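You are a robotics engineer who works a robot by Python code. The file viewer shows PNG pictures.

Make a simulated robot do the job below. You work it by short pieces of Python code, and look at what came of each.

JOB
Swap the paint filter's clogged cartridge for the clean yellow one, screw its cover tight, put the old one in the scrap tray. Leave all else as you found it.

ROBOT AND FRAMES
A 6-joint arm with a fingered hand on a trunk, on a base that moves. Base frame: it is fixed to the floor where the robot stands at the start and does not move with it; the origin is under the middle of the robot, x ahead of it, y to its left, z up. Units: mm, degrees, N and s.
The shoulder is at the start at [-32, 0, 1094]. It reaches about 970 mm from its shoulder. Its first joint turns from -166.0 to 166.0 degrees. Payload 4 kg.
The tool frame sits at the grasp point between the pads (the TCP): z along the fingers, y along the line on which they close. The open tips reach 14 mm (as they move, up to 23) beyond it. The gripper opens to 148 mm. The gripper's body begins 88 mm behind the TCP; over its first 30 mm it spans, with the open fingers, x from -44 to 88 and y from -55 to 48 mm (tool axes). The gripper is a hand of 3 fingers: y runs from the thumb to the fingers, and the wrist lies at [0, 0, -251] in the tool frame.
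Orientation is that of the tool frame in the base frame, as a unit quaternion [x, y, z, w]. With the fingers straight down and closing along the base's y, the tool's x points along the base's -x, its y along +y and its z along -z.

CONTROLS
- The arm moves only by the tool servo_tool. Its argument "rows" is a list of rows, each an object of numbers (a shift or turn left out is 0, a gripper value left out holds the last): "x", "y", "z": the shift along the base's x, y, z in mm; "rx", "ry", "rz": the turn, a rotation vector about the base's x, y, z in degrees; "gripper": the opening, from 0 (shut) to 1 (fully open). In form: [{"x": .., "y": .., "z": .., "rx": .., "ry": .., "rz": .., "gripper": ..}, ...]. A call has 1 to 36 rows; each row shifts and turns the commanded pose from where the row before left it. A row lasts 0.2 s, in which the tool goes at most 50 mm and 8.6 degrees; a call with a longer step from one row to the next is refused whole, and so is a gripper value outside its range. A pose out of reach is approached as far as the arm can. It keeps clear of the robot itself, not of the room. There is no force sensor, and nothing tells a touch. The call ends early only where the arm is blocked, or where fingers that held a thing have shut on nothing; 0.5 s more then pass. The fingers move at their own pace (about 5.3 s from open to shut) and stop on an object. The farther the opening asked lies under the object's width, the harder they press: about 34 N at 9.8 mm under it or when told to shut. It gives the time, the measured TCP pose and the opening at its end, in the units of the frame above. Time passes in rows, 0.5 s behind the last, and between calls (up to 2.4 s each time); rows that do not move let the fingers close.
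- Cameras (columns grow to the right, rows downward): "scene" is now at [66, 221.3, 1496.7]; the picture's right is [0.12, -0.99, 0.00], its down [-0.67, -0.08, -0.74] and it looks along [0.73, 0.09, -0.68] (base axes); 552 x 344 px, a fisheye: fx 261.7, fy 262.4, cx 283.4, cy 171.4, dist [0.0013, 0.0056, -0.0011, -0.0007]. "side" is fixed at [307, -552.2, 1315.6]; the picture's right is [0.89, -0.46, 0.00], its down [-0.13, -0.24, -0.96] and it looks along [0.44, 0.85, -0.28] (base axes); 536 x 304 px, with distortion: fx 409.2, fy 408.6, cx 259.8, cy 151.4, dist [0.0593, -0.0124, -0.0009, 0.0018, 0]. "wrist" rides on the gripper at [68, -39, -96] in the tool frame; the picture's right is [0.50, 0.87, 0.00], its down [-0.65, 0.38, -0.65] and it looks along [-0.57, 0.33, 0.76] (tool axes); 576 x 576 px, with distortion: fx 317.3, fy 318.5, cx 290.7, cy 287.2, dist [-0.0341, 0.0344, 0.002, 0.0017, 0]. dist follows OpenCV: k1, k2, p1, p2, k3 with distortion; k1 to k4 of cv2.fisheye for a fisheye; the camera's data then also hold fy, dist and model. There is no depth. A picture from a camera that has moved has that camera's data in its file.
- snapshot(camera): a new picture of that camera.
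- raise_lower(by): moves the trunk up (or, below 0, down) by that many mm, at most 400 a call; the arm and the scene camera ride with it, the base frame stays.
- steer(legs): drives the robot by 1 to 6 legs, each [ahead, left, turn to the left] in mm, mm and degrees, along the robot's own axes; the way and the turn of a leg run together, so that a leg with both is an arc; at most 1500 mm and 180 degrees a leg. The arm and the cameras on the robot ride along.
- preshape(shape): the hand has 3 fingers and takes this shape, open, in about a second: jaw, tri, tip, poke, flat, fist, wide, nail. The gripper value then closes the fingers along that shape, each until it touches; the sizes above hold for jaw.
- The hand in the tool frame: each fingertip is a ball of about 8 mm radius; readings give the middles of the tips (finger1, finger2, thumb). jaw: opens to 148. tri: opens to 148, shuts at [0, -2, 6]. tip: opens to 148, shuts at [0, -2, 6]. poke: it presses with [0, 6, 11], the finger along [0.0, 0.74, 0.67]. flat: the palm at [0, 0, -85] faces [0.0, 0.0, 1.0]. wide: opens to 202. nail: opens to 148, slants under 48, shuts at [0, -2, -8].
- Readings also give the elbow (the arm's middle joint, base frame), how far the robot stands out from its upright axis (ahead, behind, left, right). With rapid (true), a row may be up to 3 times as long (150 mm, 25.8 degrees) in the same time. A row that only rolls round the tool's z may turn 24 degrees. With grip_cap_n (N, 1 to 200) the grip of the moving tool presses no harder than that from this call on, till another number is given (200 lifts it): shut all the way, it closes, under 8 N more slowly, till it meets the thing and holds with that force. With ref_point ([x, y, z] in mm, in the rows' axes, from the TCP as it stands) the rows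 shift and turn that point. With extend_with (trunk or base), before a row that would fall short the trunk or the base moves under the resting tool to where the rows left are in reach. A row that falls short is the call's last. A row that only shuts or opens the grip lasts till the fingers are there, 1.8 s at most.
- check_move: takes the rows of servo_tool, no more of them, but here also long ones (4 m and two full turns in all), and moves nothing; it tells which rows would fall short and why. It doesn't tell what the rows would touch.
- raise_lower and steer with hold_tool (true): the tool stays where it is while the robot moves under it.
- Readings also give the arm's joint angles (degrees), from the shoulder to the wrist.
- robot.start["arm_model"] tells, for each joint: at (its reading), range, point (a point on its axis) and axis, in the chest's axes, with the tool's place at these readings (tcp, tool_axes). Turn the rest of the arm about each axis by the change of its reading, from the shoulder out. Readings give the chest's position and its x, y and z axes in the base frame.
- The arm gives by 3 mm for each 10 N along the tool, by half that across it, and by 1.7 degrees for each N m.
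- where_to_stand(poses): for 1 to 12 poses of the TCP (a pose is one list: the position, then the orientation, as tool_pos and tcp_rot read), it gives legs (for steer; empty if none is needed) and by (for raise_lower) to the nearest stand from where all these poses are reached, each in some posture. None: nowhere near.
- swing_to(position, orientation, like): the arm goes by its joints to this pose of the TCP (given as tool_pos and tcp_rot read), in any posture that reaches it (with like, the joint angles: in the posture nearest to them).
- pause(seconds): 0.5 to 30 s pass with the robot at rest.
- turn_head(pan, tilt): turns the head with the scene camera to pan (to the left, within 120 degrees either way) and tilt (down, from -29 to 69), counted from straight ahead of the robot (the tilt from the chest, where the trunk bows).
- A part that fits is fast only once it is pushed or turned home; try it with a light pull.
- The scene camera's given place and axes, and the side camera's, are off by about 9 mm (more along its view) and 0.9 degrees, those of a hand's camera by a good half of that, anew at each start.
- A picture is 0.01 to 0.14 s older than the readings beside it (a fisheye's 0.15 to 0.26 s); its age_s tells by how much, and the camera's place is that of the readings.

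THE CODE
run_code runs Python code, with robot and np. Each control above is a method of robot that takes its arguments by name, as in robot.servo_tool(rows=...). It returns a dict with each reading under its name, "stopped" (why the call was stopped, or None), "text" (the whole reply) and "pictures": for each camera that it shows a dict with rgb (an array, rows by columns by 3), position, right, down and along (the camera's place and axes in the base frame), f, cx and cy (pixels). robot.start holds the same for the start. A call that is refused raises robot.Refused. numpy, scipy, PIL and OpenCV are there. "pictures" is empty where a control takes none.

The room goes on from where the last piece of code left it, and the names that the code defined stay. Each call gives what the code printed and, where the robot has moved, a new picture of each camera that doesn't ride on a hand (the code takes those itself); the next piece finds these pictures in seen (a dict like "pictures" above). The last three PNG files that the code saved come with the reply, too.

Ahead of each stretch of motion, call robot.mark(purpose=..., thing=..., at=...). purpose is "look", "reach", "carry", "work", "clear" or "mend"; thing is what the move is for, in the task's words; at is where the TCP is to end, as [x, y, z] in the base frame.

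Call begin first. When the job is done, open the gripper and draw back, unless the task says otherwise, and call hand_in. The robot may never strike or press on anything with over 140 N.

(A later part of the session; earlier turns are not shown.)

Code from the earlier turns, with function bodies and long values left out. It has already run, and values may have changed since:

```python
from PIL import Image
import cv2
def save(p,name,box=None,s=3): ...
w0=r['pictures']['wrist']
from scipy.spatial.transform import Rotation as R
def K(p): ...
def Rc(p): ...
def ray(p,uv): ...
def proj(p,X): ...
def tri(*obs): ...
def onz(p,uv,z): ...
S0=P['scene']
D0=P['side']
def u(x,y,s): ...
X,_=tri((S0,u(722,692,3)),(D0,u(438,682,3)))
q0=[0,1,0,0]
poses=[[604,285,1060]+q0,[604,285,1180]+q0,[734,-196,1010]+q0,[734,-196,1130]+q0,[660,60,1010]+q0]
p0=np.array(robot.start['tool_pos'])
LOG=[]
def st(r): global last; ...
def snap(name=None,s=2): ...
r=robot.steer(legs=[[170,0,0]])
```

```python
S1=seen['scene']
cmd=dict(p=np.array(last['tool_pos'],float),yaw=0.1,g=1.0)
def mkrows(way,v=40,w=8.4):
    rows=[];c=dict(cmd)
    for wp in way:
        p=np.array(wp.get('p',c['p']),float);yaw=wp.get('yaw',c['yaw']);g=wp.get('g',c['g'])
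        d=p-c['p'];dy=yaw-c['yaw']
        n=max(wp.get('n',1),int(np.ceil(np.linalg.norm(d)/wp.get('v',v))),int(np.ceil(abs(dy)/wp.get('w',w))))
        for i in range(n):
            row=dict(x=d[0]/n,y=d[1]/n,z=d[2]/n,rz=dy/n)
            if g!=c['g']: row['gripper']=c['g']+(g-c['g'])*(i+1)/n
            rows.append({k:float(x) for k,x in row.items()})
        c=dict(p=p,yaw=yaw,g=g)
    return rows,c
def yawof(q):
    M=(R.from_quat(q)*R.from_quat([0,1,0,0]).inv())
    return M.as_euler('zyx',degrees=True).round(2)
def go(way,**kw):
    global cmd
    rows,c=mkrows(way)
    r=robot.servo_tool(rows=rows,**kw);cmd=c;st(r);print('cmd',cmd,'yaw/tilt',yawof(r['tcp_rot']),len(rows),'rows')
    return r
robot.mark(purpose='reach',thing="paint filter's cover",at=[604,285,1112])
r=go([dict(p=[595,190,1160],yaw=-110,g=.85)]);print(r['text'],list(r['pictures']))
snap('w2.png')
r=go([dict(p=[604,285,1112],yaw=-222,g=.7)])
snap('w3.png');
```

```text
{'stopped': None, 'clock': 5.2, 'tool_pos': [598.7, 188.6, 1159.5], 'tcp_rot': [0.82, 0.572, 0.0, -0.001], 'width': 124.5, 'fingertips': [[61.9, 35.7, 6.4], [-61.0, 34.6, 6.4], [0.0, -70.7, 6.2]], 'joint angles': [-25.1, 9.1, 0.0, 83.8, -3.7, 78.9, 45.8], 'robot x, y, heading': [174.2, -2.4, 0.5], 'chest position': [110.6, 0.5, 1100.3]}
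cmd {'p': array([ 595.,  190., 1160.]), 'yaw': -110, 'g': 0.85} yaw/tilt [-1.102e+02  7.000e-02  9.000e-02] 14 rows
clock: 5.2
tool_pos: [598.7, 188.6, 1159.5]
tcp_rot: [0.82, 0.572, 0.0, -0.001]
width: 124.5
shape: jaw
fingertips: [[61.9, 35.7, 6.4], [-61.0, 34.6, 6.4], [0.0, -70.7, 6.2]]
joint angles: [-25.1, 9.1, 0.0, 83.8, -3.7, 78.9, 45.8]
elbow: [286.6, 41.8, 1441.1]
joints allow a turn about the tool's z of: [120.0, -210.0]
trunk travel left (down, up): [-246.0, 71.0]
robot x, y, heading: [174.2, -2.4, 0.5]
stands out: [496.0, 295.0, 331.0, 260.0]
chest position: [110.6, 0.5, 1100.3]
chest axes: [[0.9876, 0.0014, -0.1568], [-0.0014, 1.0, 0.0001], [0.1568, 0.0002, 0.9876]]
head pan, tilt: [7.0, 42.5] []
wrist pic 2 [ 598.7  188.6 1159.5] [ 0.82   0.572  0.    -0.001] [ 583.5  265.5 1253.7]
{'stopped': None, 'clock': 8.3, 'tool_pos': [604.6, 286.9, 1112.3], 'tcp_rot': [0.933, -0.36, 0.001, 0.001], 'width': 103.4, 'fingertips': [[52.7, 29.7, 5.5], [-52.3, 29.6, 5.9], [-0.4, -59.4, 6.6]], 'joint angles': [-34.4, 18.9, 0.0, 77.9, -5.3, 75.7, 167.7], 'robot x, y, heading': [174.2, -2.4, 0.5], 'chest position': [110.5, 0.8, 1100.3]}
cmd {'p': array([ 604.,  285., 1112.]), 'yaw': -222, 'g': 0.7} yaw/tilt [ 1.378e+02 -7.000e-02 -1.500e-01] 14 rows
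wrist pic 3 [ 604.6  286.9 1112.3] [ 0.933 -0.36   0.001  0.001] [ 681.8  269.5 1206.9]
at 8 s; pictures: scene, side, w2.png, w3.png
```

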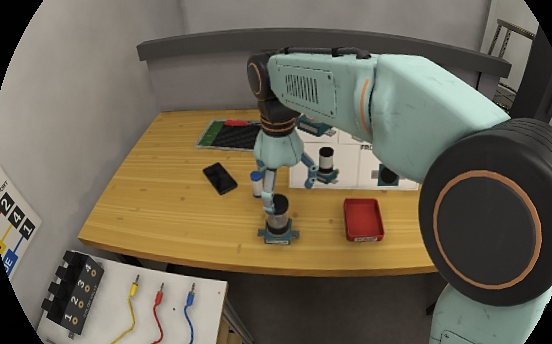

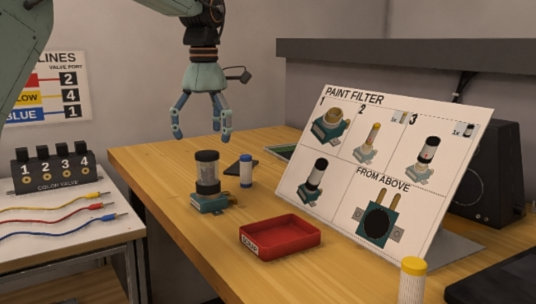

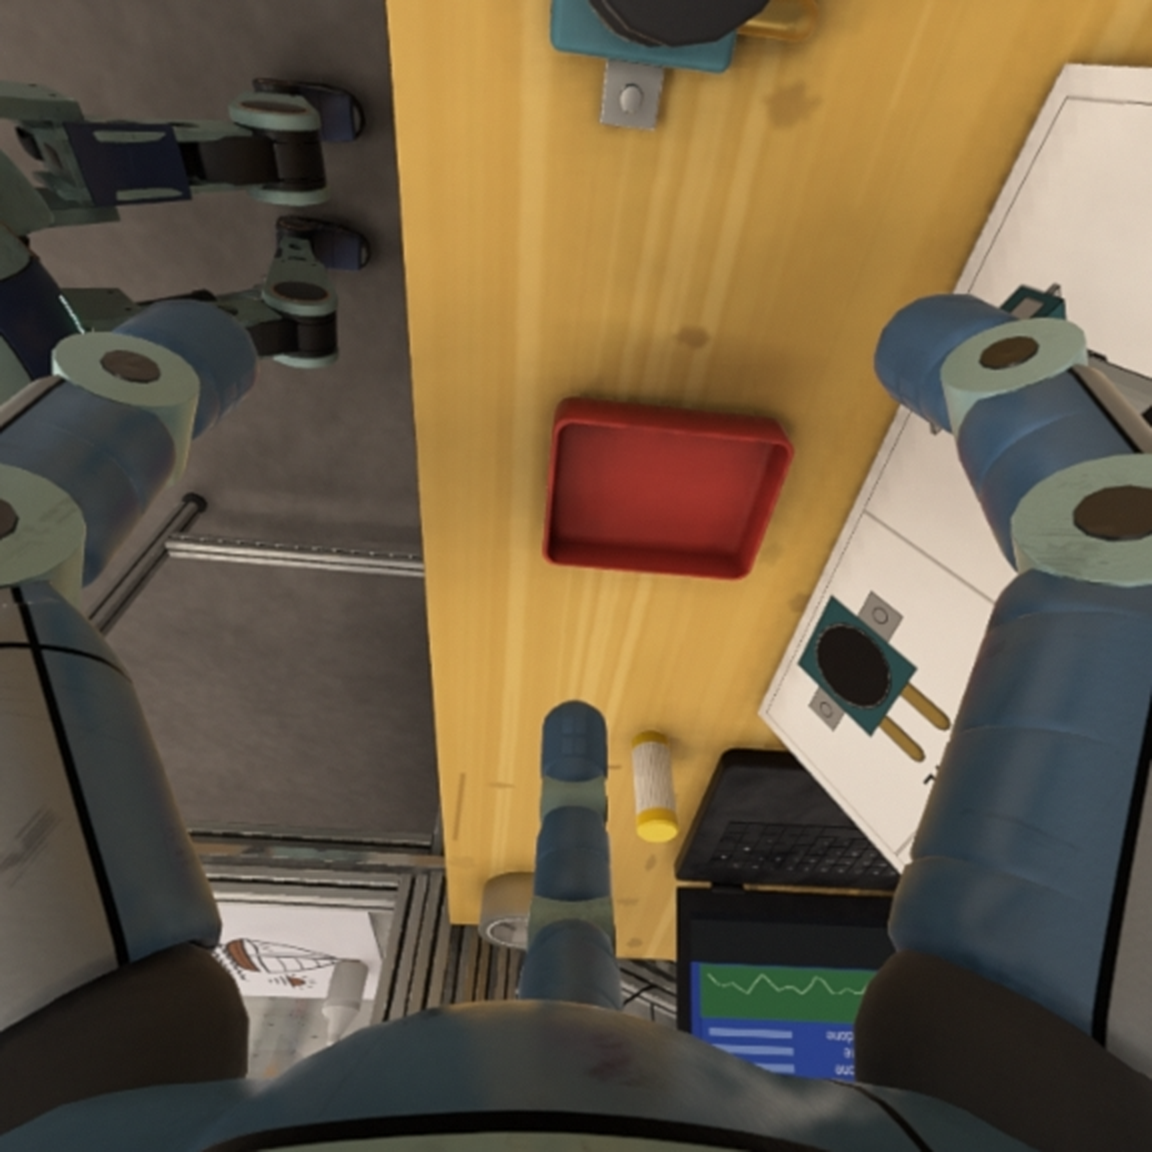

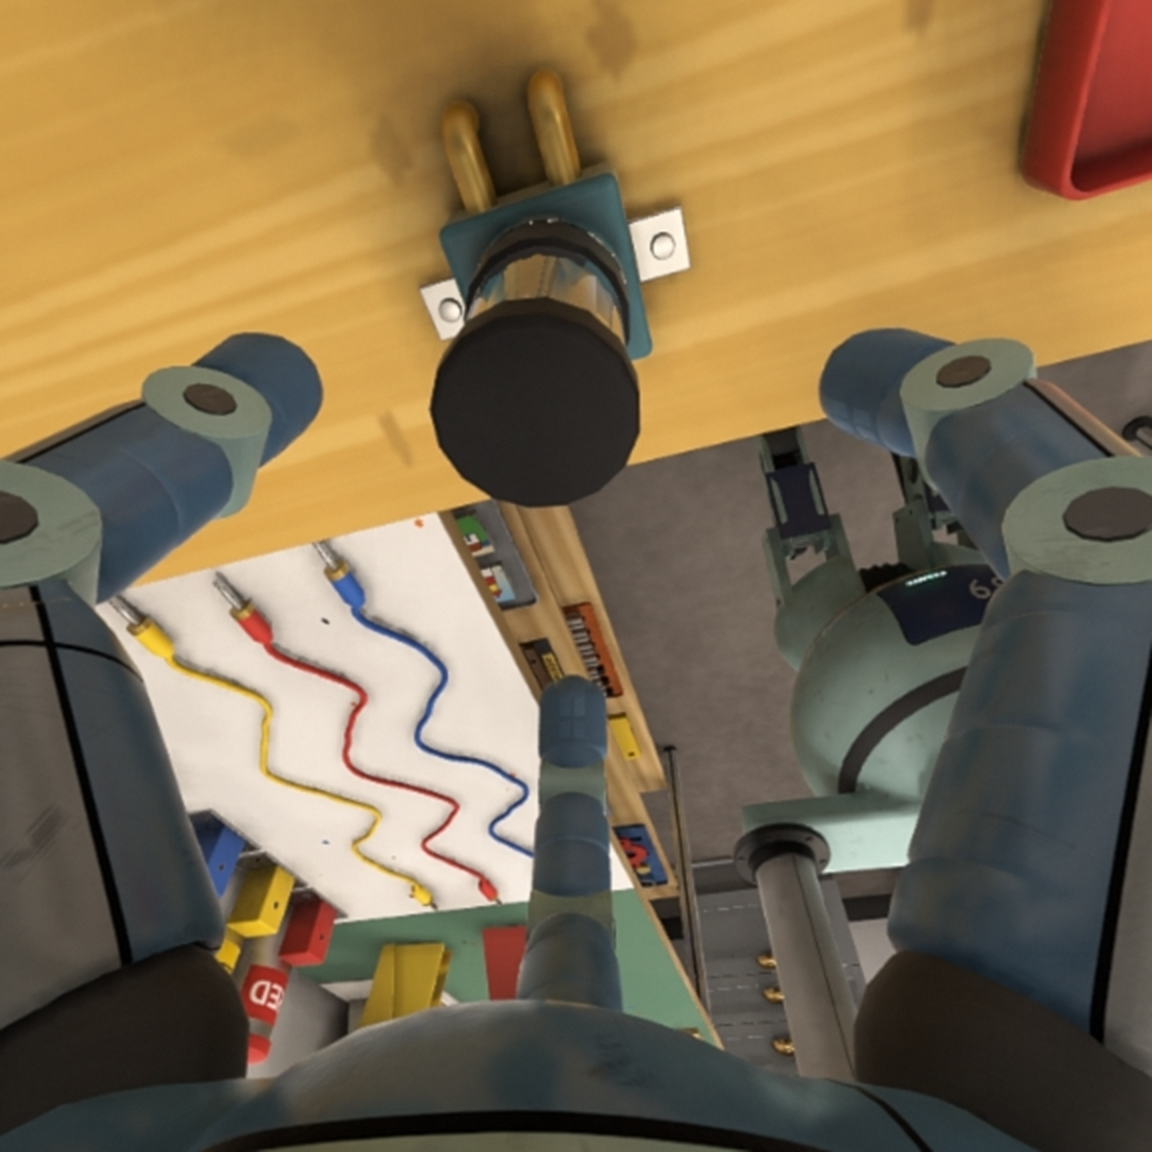

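```python
from scipy.optimize import least_squares
S3=seen['scene'];D3=seen['side']
for p in LOG:
    Rt=R.from_quat(p['tq']).as_matrix()
    print((Rt.T@(p['position']-p['tp'])).round(1),(Rc(p)@Rt).round(4).tolist())
# noise of repeated readings
for i in range(3):
    r=robot.snapshot(camera='wrist');print(r.get('tool_pos'),r['pictures']['wrist']['position'],r['pictures']['wrist']['along'],r.get('clock'))
save(D3,'a.png',(155,60,275,225),7)
save(S1,'b.png',(190,140,470,260),5)
save(LOG[3],'c.png',(100,20,480,400),3)
```

```text
[ 69.3 -40.4 -94.7] [[0.4984, 0.867, 0.0015], [-0.655, 0.3777, -0.6543], [-0.5679, 0.3252, 0.7562]]
[ 67.9 -38.4 -95.5] [[0.499, 0.8666, 0.0013], [-0.6549, 0.3779, -0.6545], [-0.5678, 0.3258, 0.7561]]
[ 67.  -41.  -94.1] [[0.5009, 0.8656, 0.0006], [-0.6551, 0.3794, -0.6534], [-0.5656, 0.3269, 0.7571]]
[ 69.1 -38.9 -94.5] [[0.4998, 0.8661, 0.0025], [-0.6539, 0.3792, -0.6547], [-0.568, 0.3256, 0.7559]]
None [ 681.8  269.5 1206.9] [-0.6386  0.1384 -0.757 ] None
None [ 681.8  269.5 1206.9] [-0.6386  0.1384 -0.757 ] None
None [ 681.8  269.5 1206.9] [-0.6386  0.1384 -0.757 ] None
at 8 s; pictures: a.png, b.png, c.png
```

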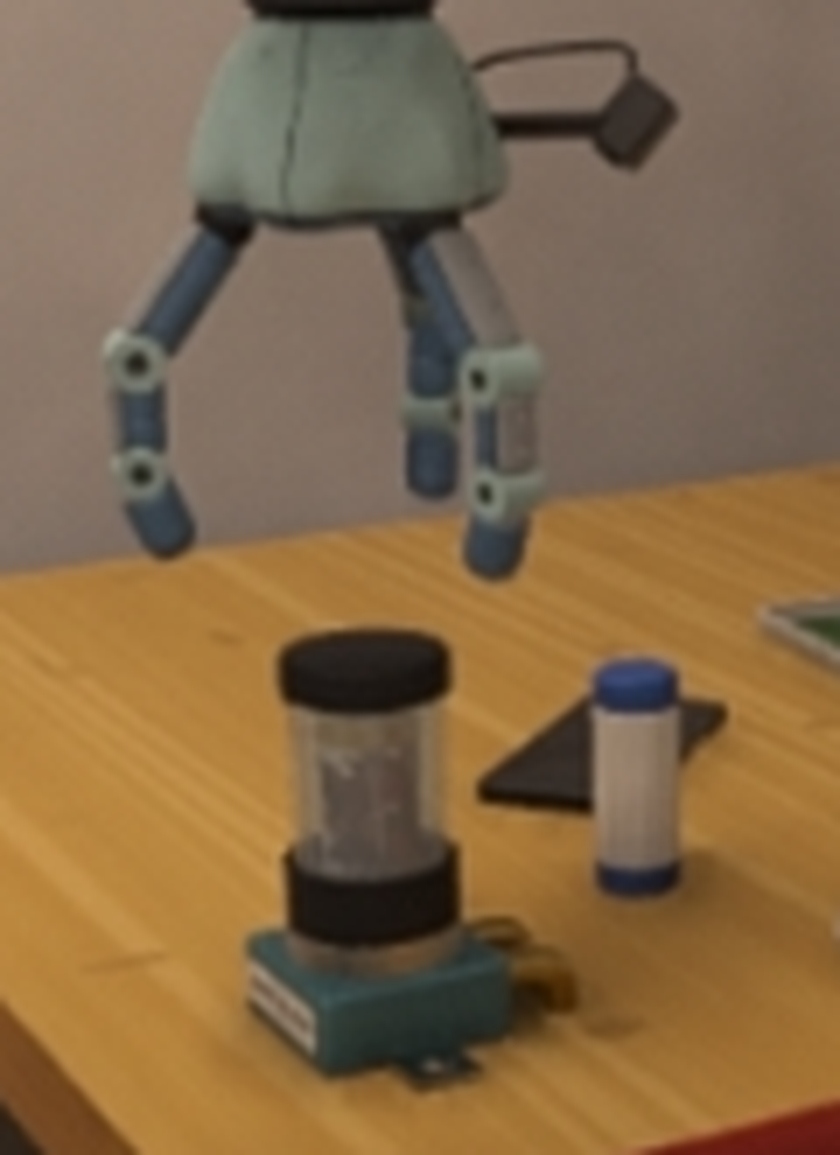

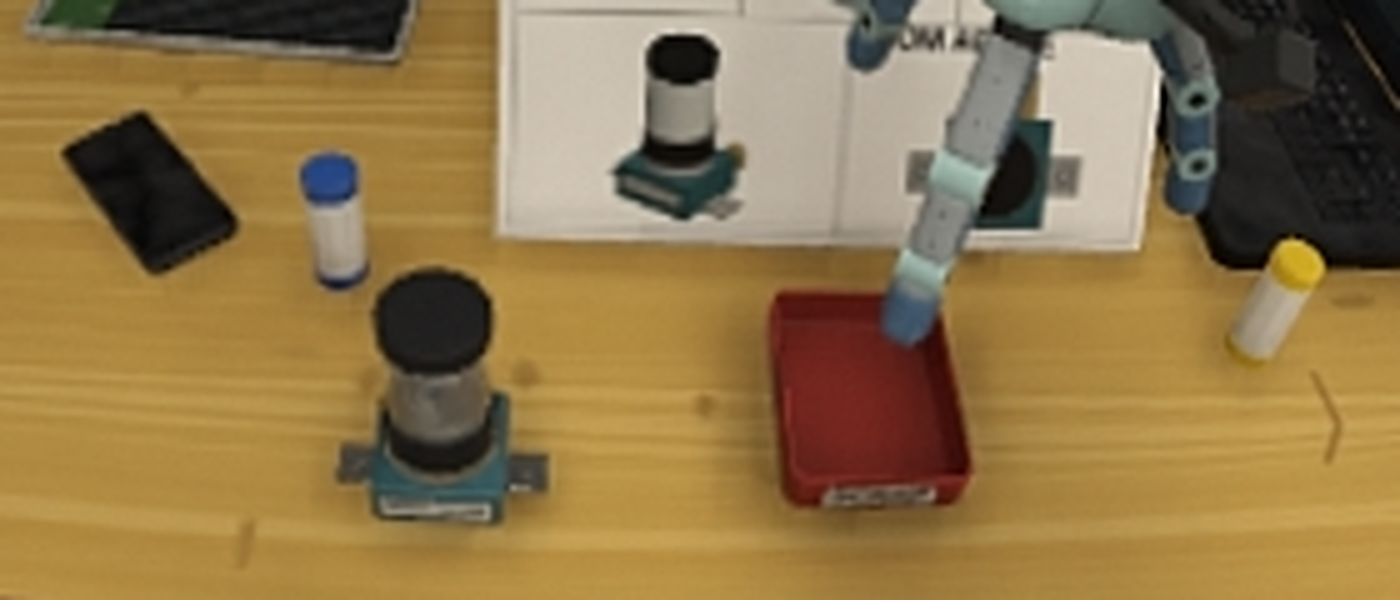

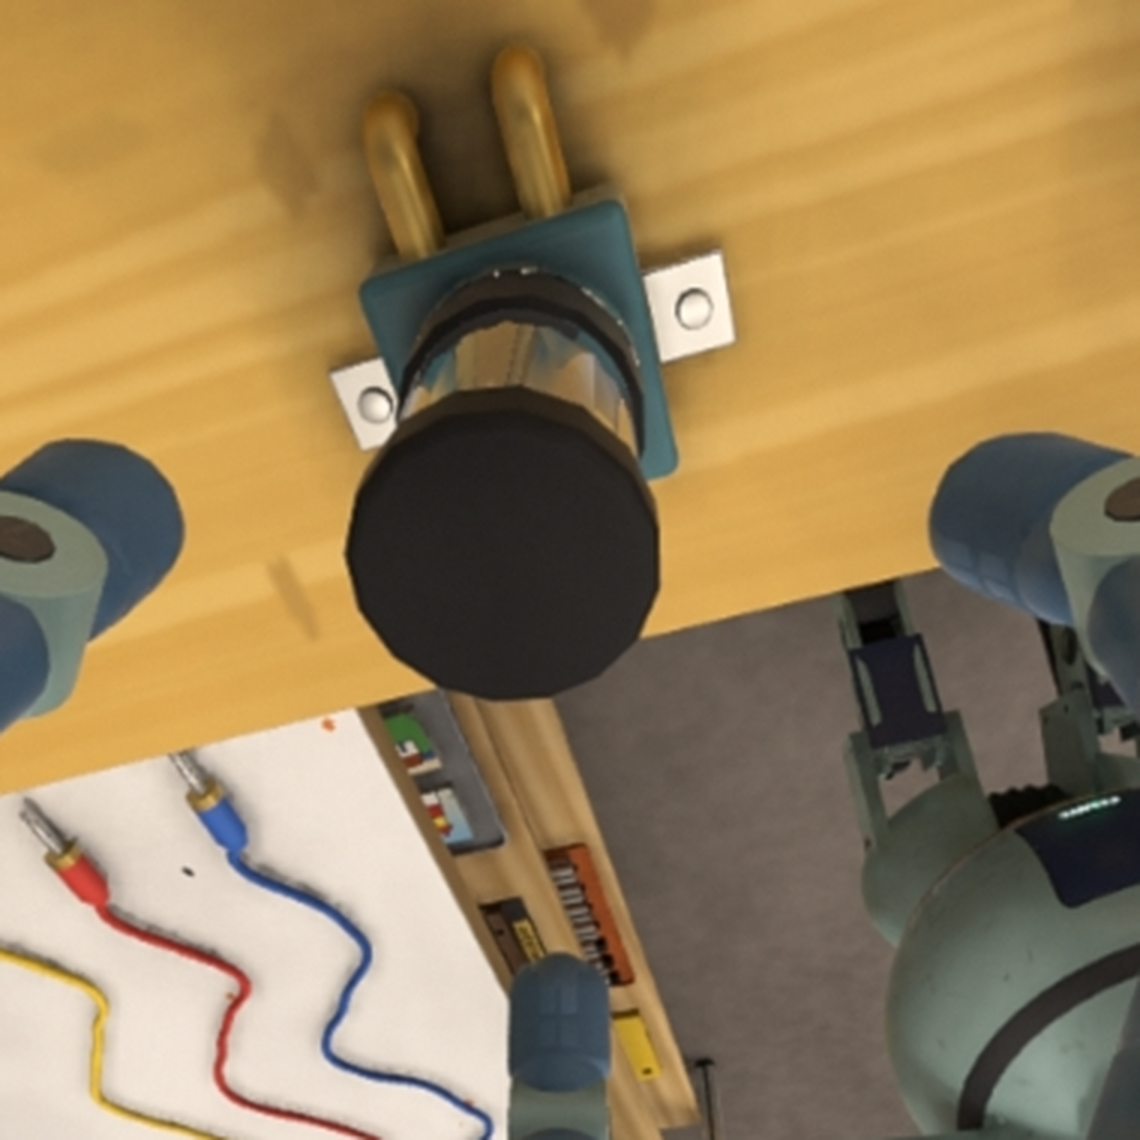

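```python
def uc(x,y,s,o): a=u(x,y,s);return (a[0]+o[0],a[1]+o[1])
W=lambda x,y:u(x,y,2)
A=lambda x,y:uc(x,y,7,(155,60))
B=lambda x,y:uc(x,y,5,(190,140))
T3=lambda x,y:u(x,y,3)
cams={'w0':LOG[0],'w1':LOG[1],'w2':LOG[2],'w3':LOG[3],'D':D0,'S0':S0,'S1':S1}
OBS={
'boltR':dict(w0=W(650,597),w1=W(803,419),w2=W(631,97),w3=W(662,245),D=A(436,1066),S1=B(527,472)),
'boltL':dict(w3=W(450,309.5),S1=B(354,463)),
'knot1':dict(w0=W(614,649),w1=W(744,499),w2=W(790,104),w3=W(612,36),D=A(612,1025),S1=B(525,373)),
'knot2':dict(w0=W(511,595),w1=W(629,417),w2=W(692,337),S1=B(705,405),S0=T3(992,534)),
'pbl':dict(w1=W(691,613),w2=W(1066,64),S1=B(497,237),D=T3(826,580),S0=T3(884,457)),
'pbr':dict(w2=W(759,713),S1=B(1140,248),S0=T3(1220,468)),
'pb1':dict(w0=W(274,696.5),w1=W(331,549),w2=W(880,614),D=T3(1074,641)),
'pb2':dict(w1=W(172,495),w2=W(826,709),D=T3(1190,701)),
'dot':dict(w0=W(941,485),w3=W(419,523),S0=T3(700,721),D=T3(388,685)),
'cover':dict(w0=W(727,752),w1=W(938,578),w3=W(535,411),D=A(365,655),S1=B(434,313),S0=T3(856,465)),
'yel':dict(w2=W(657,829),D=T3(1242,785),S1=B(1300,259)),
'blue':dict(w0=W(694,808),w1=W(838,701),D=A(636,674),S1=B(329,172),S0=T3(798,416)),
}
CAMOFF=np.array([68,-39,-96.])
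Rct=np.mean([Rc(p)@R.from_quat(p['tq']).as_matrix() for p in LOG],0);Rct=R.from_matrix(Rct).as_matrix()
def corr(p,e,n=None):
    q=dict(p);M=Rc(p);q['position']=p['position']+M.T@e[:3]
    M=R.from_rotvec(np.radians(e[3:6])).as_matrix()@M
    if n is not None:
        q['position']=q['position']+n[:3];M=R.from_rotvec(np.radians(n[3:6])).as_matrix()@M
    q['right'],q['down'],q['along']=M;return q
wt=dict(LOG[0]);wt['position']=CAMOFF;wt['right'],wt['down'],wt['along']=Rct
tips3=np.array(last['fingertips']);tp3=LOG[3]['position']-R.from_quat(LOG[3]['tq']).apply(CAMOFF)
tipsW=(tp3+LOG[3]['tp'])/2+R.from_quat(LOG[3]['tq']).apply(tips3)
print(proj(D0,tipsW),[A(495,552),A(168,531),A(432,474)])
def BA():
    names=list(OBS);cn=[c for c in cams if c!='D']
    X0=np.array([tri(*[(cams[c],uv) for c,uv in OBS[n].items()])[0] for n in names])
    def unpack(x):
        E={'w':x[:6],'D':x[6:12],'S':x[12:18]};N=x[18:18+6*len(cn)].reshape(-1,6);X=x[18+6*len(cn):].reshape(-1,3)
        C={c:corr(cams[c],E[c[0]],N[cn.index(c)] if c in cn else None) for c in cams}
        return E,N,X,C
    def f(x):
        E,N,X,C=unpack(x);res=[]
        for n,Xn in zip(names,X):
            for c,uv in OBS[n].items(): res+=list((proj(C[c],Xn)[0]-uv)/(1.2 if n in('knot1','cover') else .6))
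        res+=list((proj(corr(wt,E['w']),tips3)-[W(870,382),W(573,708),W(274,387)]).ravel()/2.5)
        pr=proj(C['D'],tipsW);ob=np.array([A(495,552),A(168,531),A(432,474)])
        res+=list((pr[np.argsort(pr[:,0])]-ob[np.argsort(ob[:,0])]).ravel()/.8)
        res+=list(E['w']/[3,3,3,.4,.4,.4])+list(E['D']/[6,6,9,.6,.6,.6])+list(E['S']/[6,6,9,.6,.6,.6])+list((N/[1,1,1,.1,.1,.1]).ravel())
        return np.array(res)
    s=least_squares(f,np.r_[np.zeros(18+6*len(cn)),X0.ravel()],loss='soft_l1')
    E,N,X,C=unpack(s.x);print('cost',s.cost,len(s.fun));print({k:v.round(2) for k,v in E.items()});print(N.round(2))
    for n,Xn in zip(names,X): print(n,Xn.round(1))
    return E,C,dict(zip(names,X))
np.set_printoptions(suppress=True)
E,C,PT=BA()
for p in LOG: print(p['tp'],(p['position']-Rc(p).T@Rct@CAMOFF).round(1))
```

```text
[[222.9921396  137.22848601]
 [177.34062826 134.49621573]
 [214.50844111 127.50145793]] [(225.28571428571428, 138.42857142857144), (178.57142857142858, 135.42857142857144), (216.28571428571428, 127.28571428571429)]
cost 12.935750810771697 170
{'w': array([ 2.32,  2.41, -1.2 ,  0.22,  0.01, -0.09]), 'D': array([-2.55,  0.23,  8.5 , -0.07,  0.15, -0.17]), 'S': array([ -1.51,   1.27, -15.25,   0.08,   0.83,  -0.56])}
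[[ 0.23 -0.   -0.09  0.02 -0.    0.02]
 [ 0.33 -0.17 -0.29 -0.02  0.06 -0.03]
 [-0.26  1.22  0.96 -0.01 -0.02  0.01]
 [-0.31 -0.63  0.09  0.02 -0.03 -0.  ]
 [-0.08  0.06  0.06  0.    0.01 -0.  ]
 [-0.02 -0.03 -0.02  0.    0.   -0.01]]
boltR [608.5 249.1 932.4]
boltL [602.7 341.1 932.2]
knot1 [675.3 257.5 929.3]
knot2 [662.4 156.4 929.5]
pbl [775.8 285.6 934.1]
pbr [ 802.9 -131.9  935.5]
pb1 [815.5  25.3 975.4]
pb2 [821.5 -69.2 975.7]
dot [445.6 434.7 850. ]
cover [ 607.4  295.1 1055.4]
yel [ 724.7 -192.4 1012. ]
blue [ 739.1  375.  1011.1]
[ 414.1   75.7 1192.4] [ 412.9   74.2 1191.1]
[ 584.3   75.  1192.4] [ 584.5   75.6 1191.9]
[ 598.7  188.6 1159.5] [ 596.7  188.5 1157.5]
[ 604.6  286.9 1112.3] [ 605.3  286.1 1110.8]
at 8 s; pictures: none, as the robot has not moved
```

```python
def circ(c,r,z,n=72):
    t=np.linspace(0,2*np.pi,n);return np.c_[c[0]+r*np.cos(t),c[1]+r*np.sin(t),np.full(n,z)]
def over(p,cam,curves,name,box,s,gain=1):
    im=Image.fromarray(p['rgb']).crop(box);im=np.array(im.resize((im.width*s,im.height*s),Image.BICUBIC))
    if gain!=1: im=(255*(im/255.)**(1/gain)).astype(np.uint8)
    for i,cv in enumerate(curves):
        uv=(proj(cam,cv)-box[:2]+.5)*s-.5
        for q in uv: cv2.circle(im,(int(round(q[0])),int(round(q[1]))),1,[(0,255,0),(255,0,255),(0,255,255),(255,0,0)][i%4],-1)
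    Image.fromarray(im).save(name)
F=np.array([606.3,295.1])
cs=[circ(F,27.5,1055.5),circ(F,27.5,1042),circ(F,28,990),circ(F,28,967)]
over(LOG[3],C['w3'],cs,'a.png',(190,70,360,270),6,1.6)
over(D3,C['D'],cs+[circ([739,375],15.5,1011),circ([739,375],15.5,929)],'b.png',(180,140,270,225),12,1.3)
```

```text
at 8 s; pictures: a.png, b.png
```

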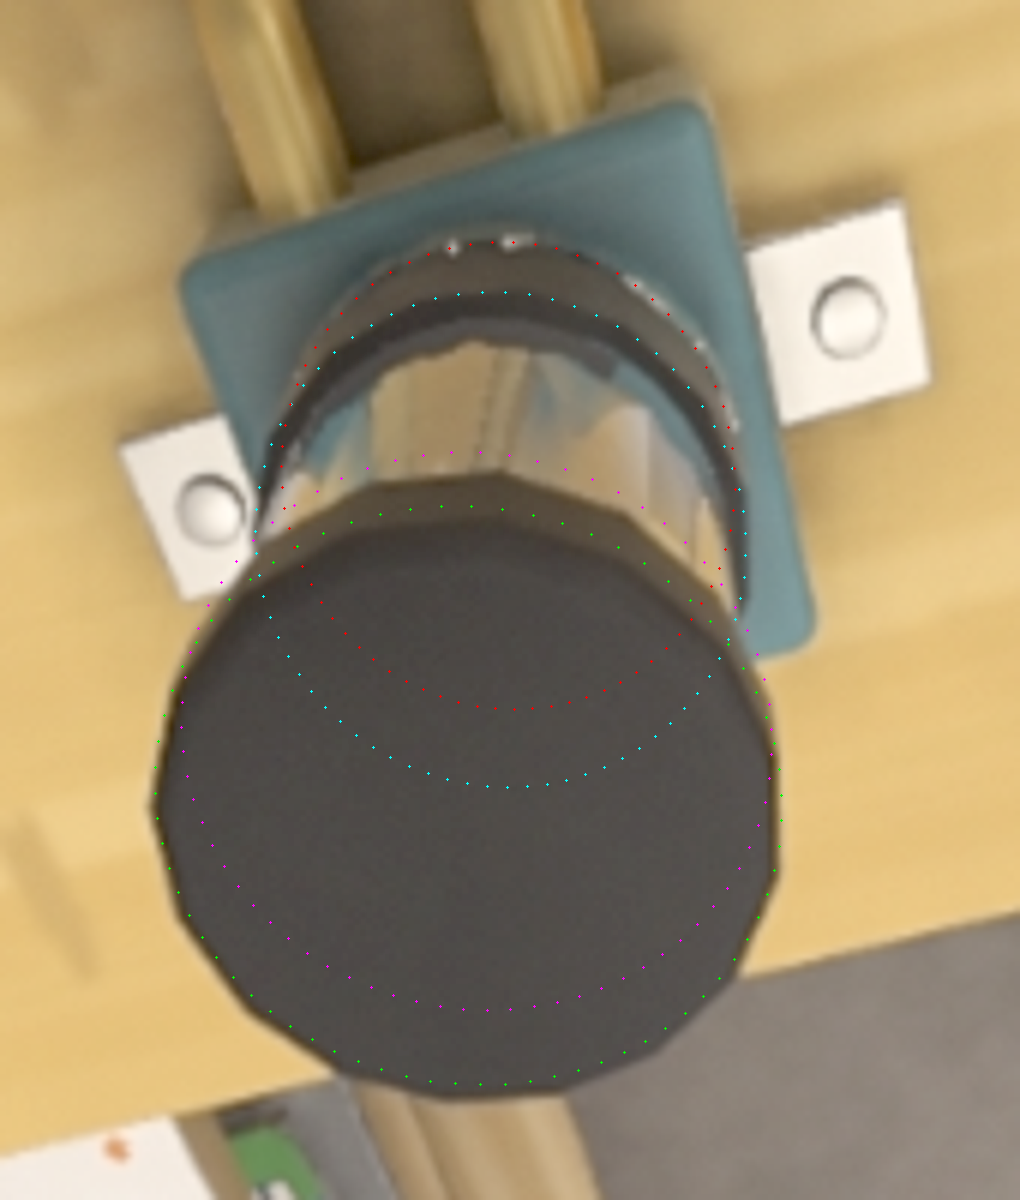

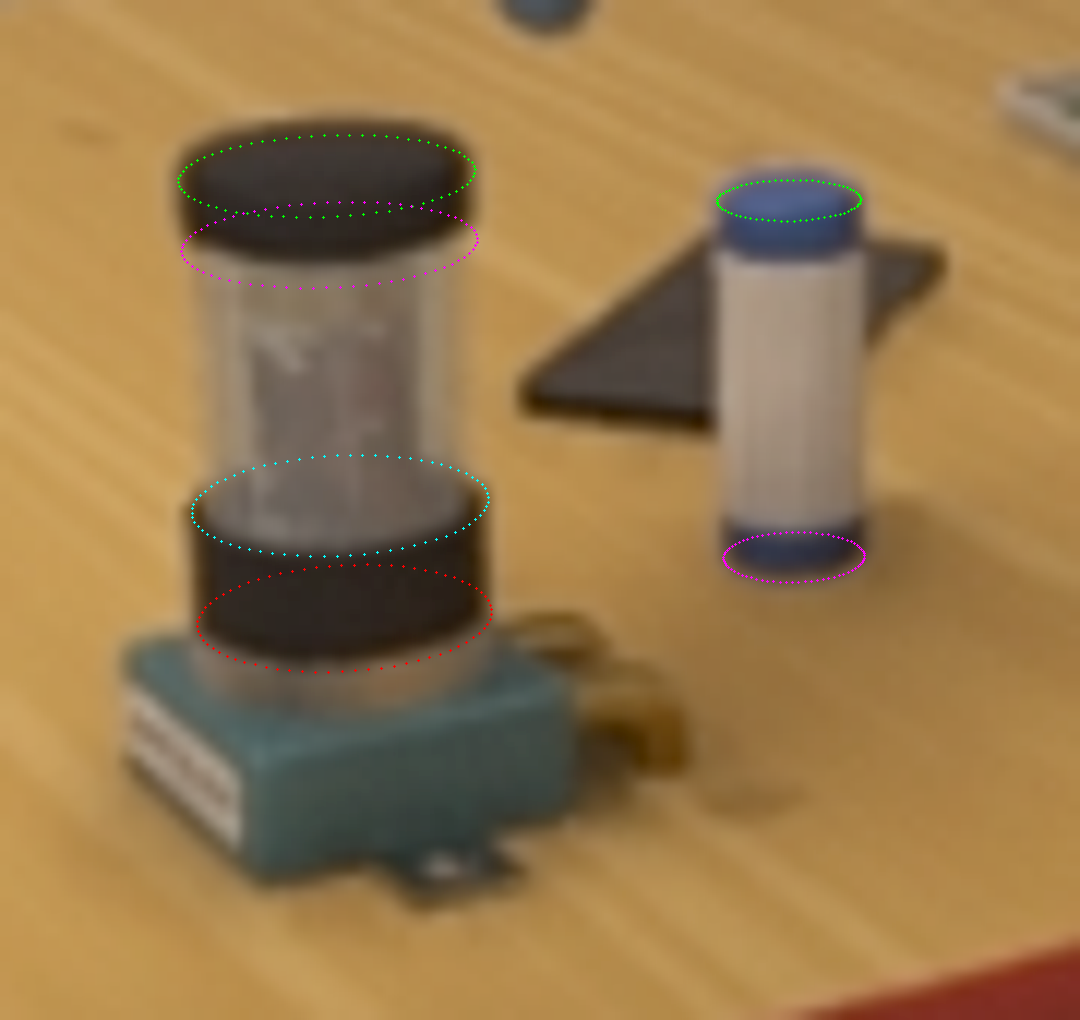

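```python
robot.mark(purpose='reach',thing="paint filter's cover",at=[606,295,1043])
r=go([dict(p=[605.4,294.5,1078],g=.6,n=3),dict(p=[605.4,294.5,1043],g=.48,n=3),dict(g=0),dict(n=1)],grip_cap_n=40)
print(r['text'])
snap('w.png');
```

```text
{'stopped': None, 'clock': 11.6, 'tool_pos': [607.1, 294.2, 1042.9], 'tcp_rot': [0.933, -0.359, 0.0, 0.001], 'width': 45.9, 'fingertips': [[25.7, 15.6, 5.2], [-25.9, 15.6, 5.1], [0.4, -28.2, 4.7]], 'joint angles': [-34.4, 22.5, 0.0, 83.9, -5.6, 66.2, 168.4], 'robot x, y, heading': [174.2, -2.4, 0.5], 'chest position': [110.9, 0.9, 1100.3]}
cmd {'p': array([ 605.4,  294.5, 1043. ]), 'yaw': -222, 'g': 0} yaw/tilt [137.91   0.04  -0.11] 8 rows
clock: 11.6
tool_pos: [607.1, 294.2, 1042.9]
tcp_rot: [0.933, -0.359, 0.0, 0.001]
width: 45.9
shape: jaw
fingertips: [[25.7, 15.6, 5.2], [-25.9, 15.6, 5.1], [0.4, -28.2, 4.7]]
joint angles: [-34.4, 22.5, 0.0, 83.9, -5.6, 66.2, 168.4]
elbow: [336.4, 98.6, 1397.3]
joints allow a turn about the tool's z of: [0.0, -340.0]
trunk travel left (down, up): [-246.0, 71.0]
robot x, y, heading: [174.2, -2.4, 0.5]
stands out: [543.0, 294.0, 353.0, 260.0]
chest position: [110.9, 0.9, 1100.3]
chest axes: [[0.9876, 0.0014, -0.1571], [-0.0015, 1.0, -0.0003], [0.1571, 0.0005, 0.9876]]
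head pan, tilt: [7.0, 42.5]
wrist pic 4 [ 607.1  294.2 1042.9] [ 0.933 -0.359  0.     0.001] [ 683.7  279.8 1138.4]
at 12 s; pictures: scene, side, w.png
```

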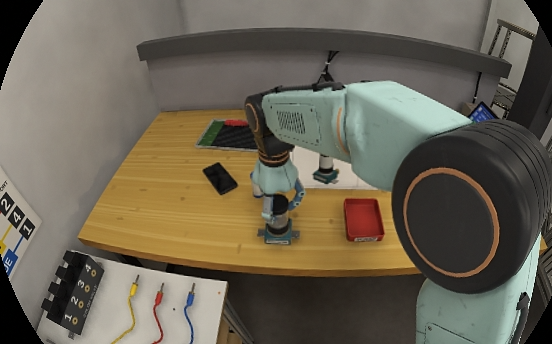

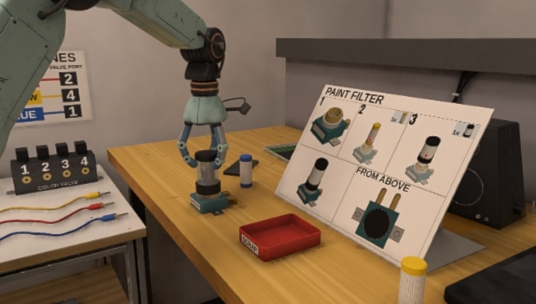

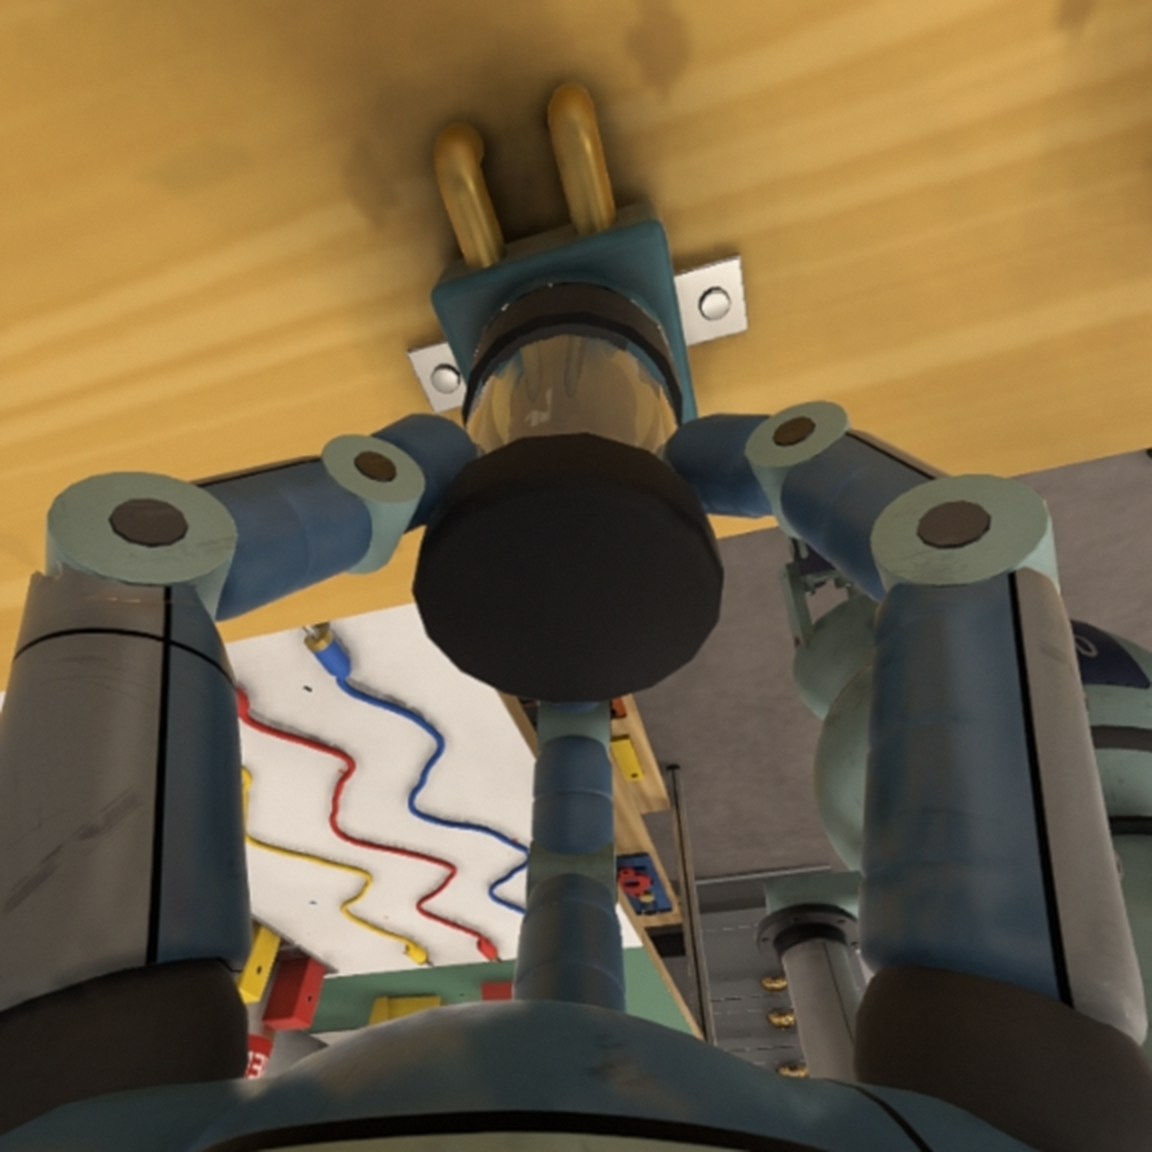

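```python
D4=seen['side']
robot.mark(purpose='work',thing="paint filter's cover",at=[606,295,1047])
r=go([dict(p=[605.4,294.5,1043.2],yaw=-202,n=2,w=24),dict(p=[605.4,294.5,1044.3],yaw=-98,w=24)] if False else [dict(p=[605.4,294.5,1044.3],yaw=-98)])
snap('w.png');
```

```text
{'stopped': None, 'clock': 15.0, 'tool_pos': [607.1, 294.9, 1043.8], 'tcp_rot': [0.754, 0.657, 0.001, 0.0], 'width': 45.6, 'fingertips': [[25.9, 14.2, 5.2], [-25.4, 15.2, 5.1], [0.4, -28.2, 4.7]], 'joint angles': [-34.4, 22.3, 0.0, 84.0, -5.5, 66.1, 44.2], 'robot x, y, heading': [174.2, -2.4, 0.5], 'chest position': [110.6, 1.0, 1100.3]}
cmd {'p': array([ 605.4,  294.5, 1044.3]), 'yaw': -98, 'g': 0} yaw/tilt [-97.87  -0.09   0.08] 15 rows
wrist pic 5 [ 607.1  294.9 1043.8] [0.754 0.657 0.001 0.   ] [ 576.2  367.  1139.6]
at 15 s; pictures: scene, side, w.png
```

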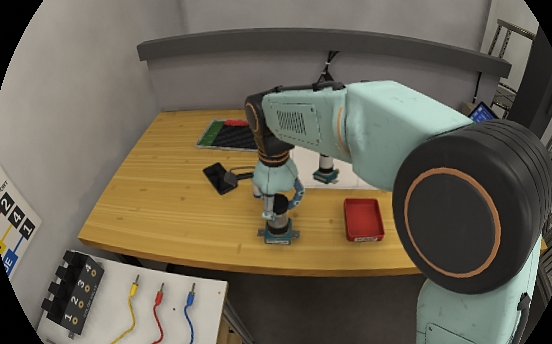

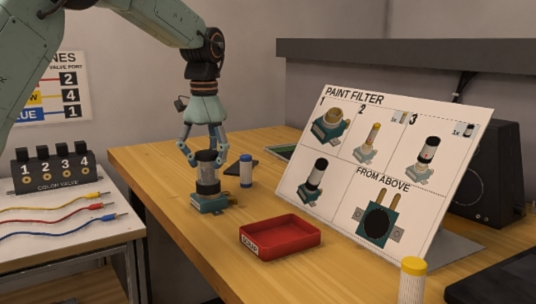

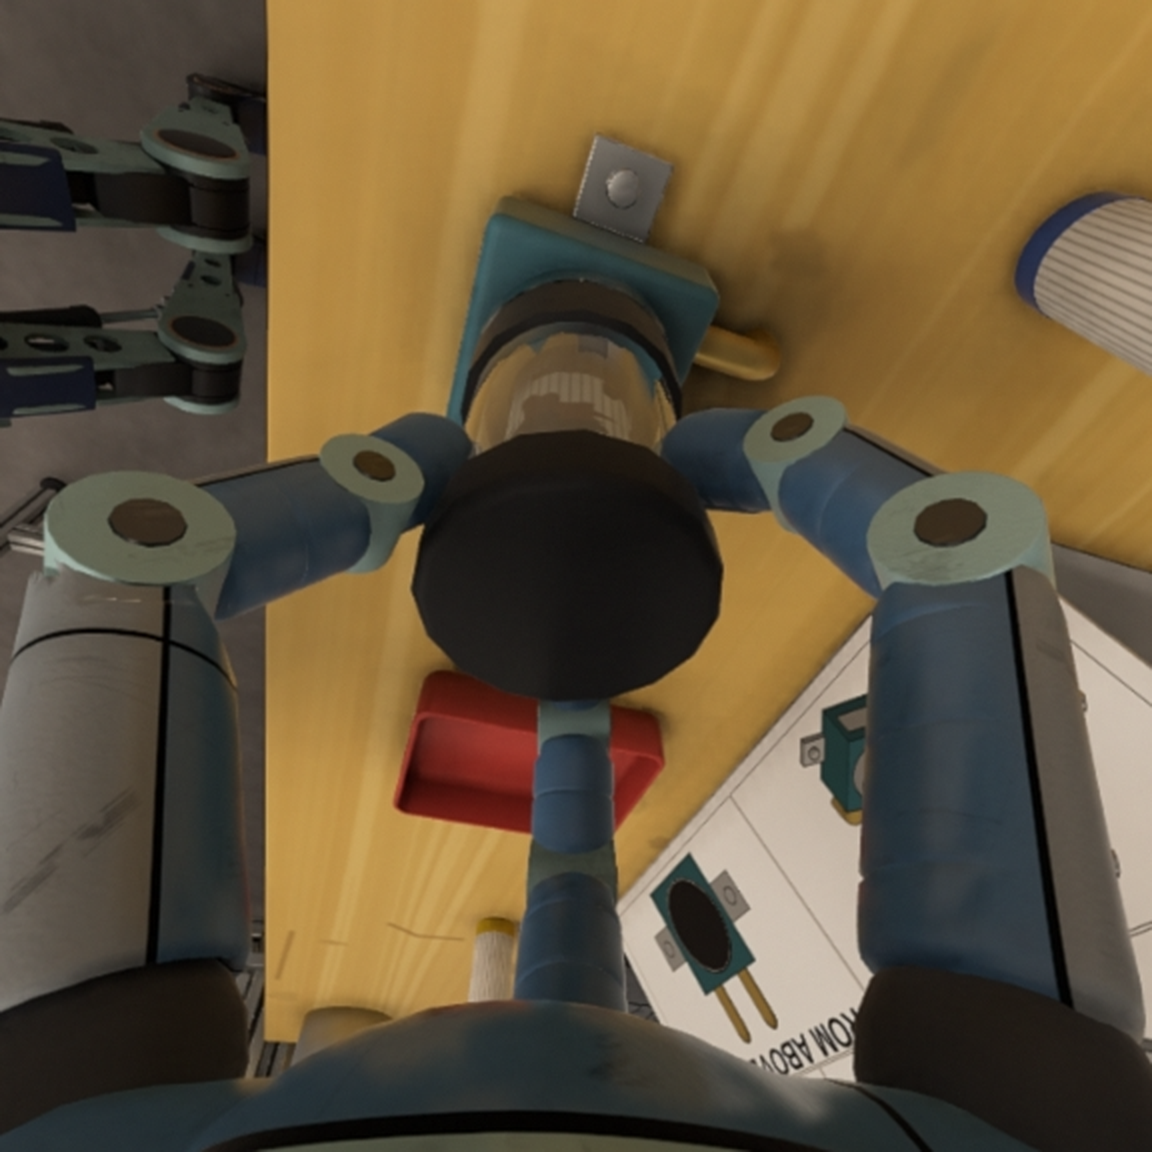

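```python
D5=seen['side']
r=go([dict(p=[605.4,294.5,1046.6],yaw=114),dict(p=[605.4,294.5,1051],n=2)])
snap('w.png')
D6=robot.snapshot(camera='side')['pictures']['side']
def strip(ps,name,box,s):
    ims=[np.array(Image.fromarray(p['rgb']).crop(box).resize(((box[2]-box[0])*s,(box[3]-box[1])*s),Image.BICUBIC)) for p in ps]
    Image.fromarray(np.hstack(ims)).save(name)
strip([D4,D5,D6],'a.png',(180,135,240,220),9)
```

```text
{'stopped': None, 'clock': 20.7, 'tool_pos': [606.9, 294.5, 1045.1], 'tcp_rot': [0.838, -0.545, -0.002, 0.003], 'width': 45.3, 'fingertips': [[24.7, 14.3, 4.8], [-26.1, 15.2, 4.7], [0.4, -28.2, 4.7]], 'joint angles': [-34.4, 22.5, 0.0, 83.4, -5.5, 67.1, -167.6], 'robot x, y, heading': [174.2, -2.4, 0.5], 'chest position': [111.1, 1.0, 1100.2]}
cmd {'p': array([ 605.4,  294.5, 1051. ]), 'yaw': 114, 'g': 0} yaw/tilt [113.92   0.38  -0.16] 28 rows
wrist pic 6 [ 606.9  294.5 1045.1] [ 0.838 -0.545 -0.002  0.003] [ 668.4  248.5 1140.1]
at 21 s; pictures: scene, side, w.png, a.png
```

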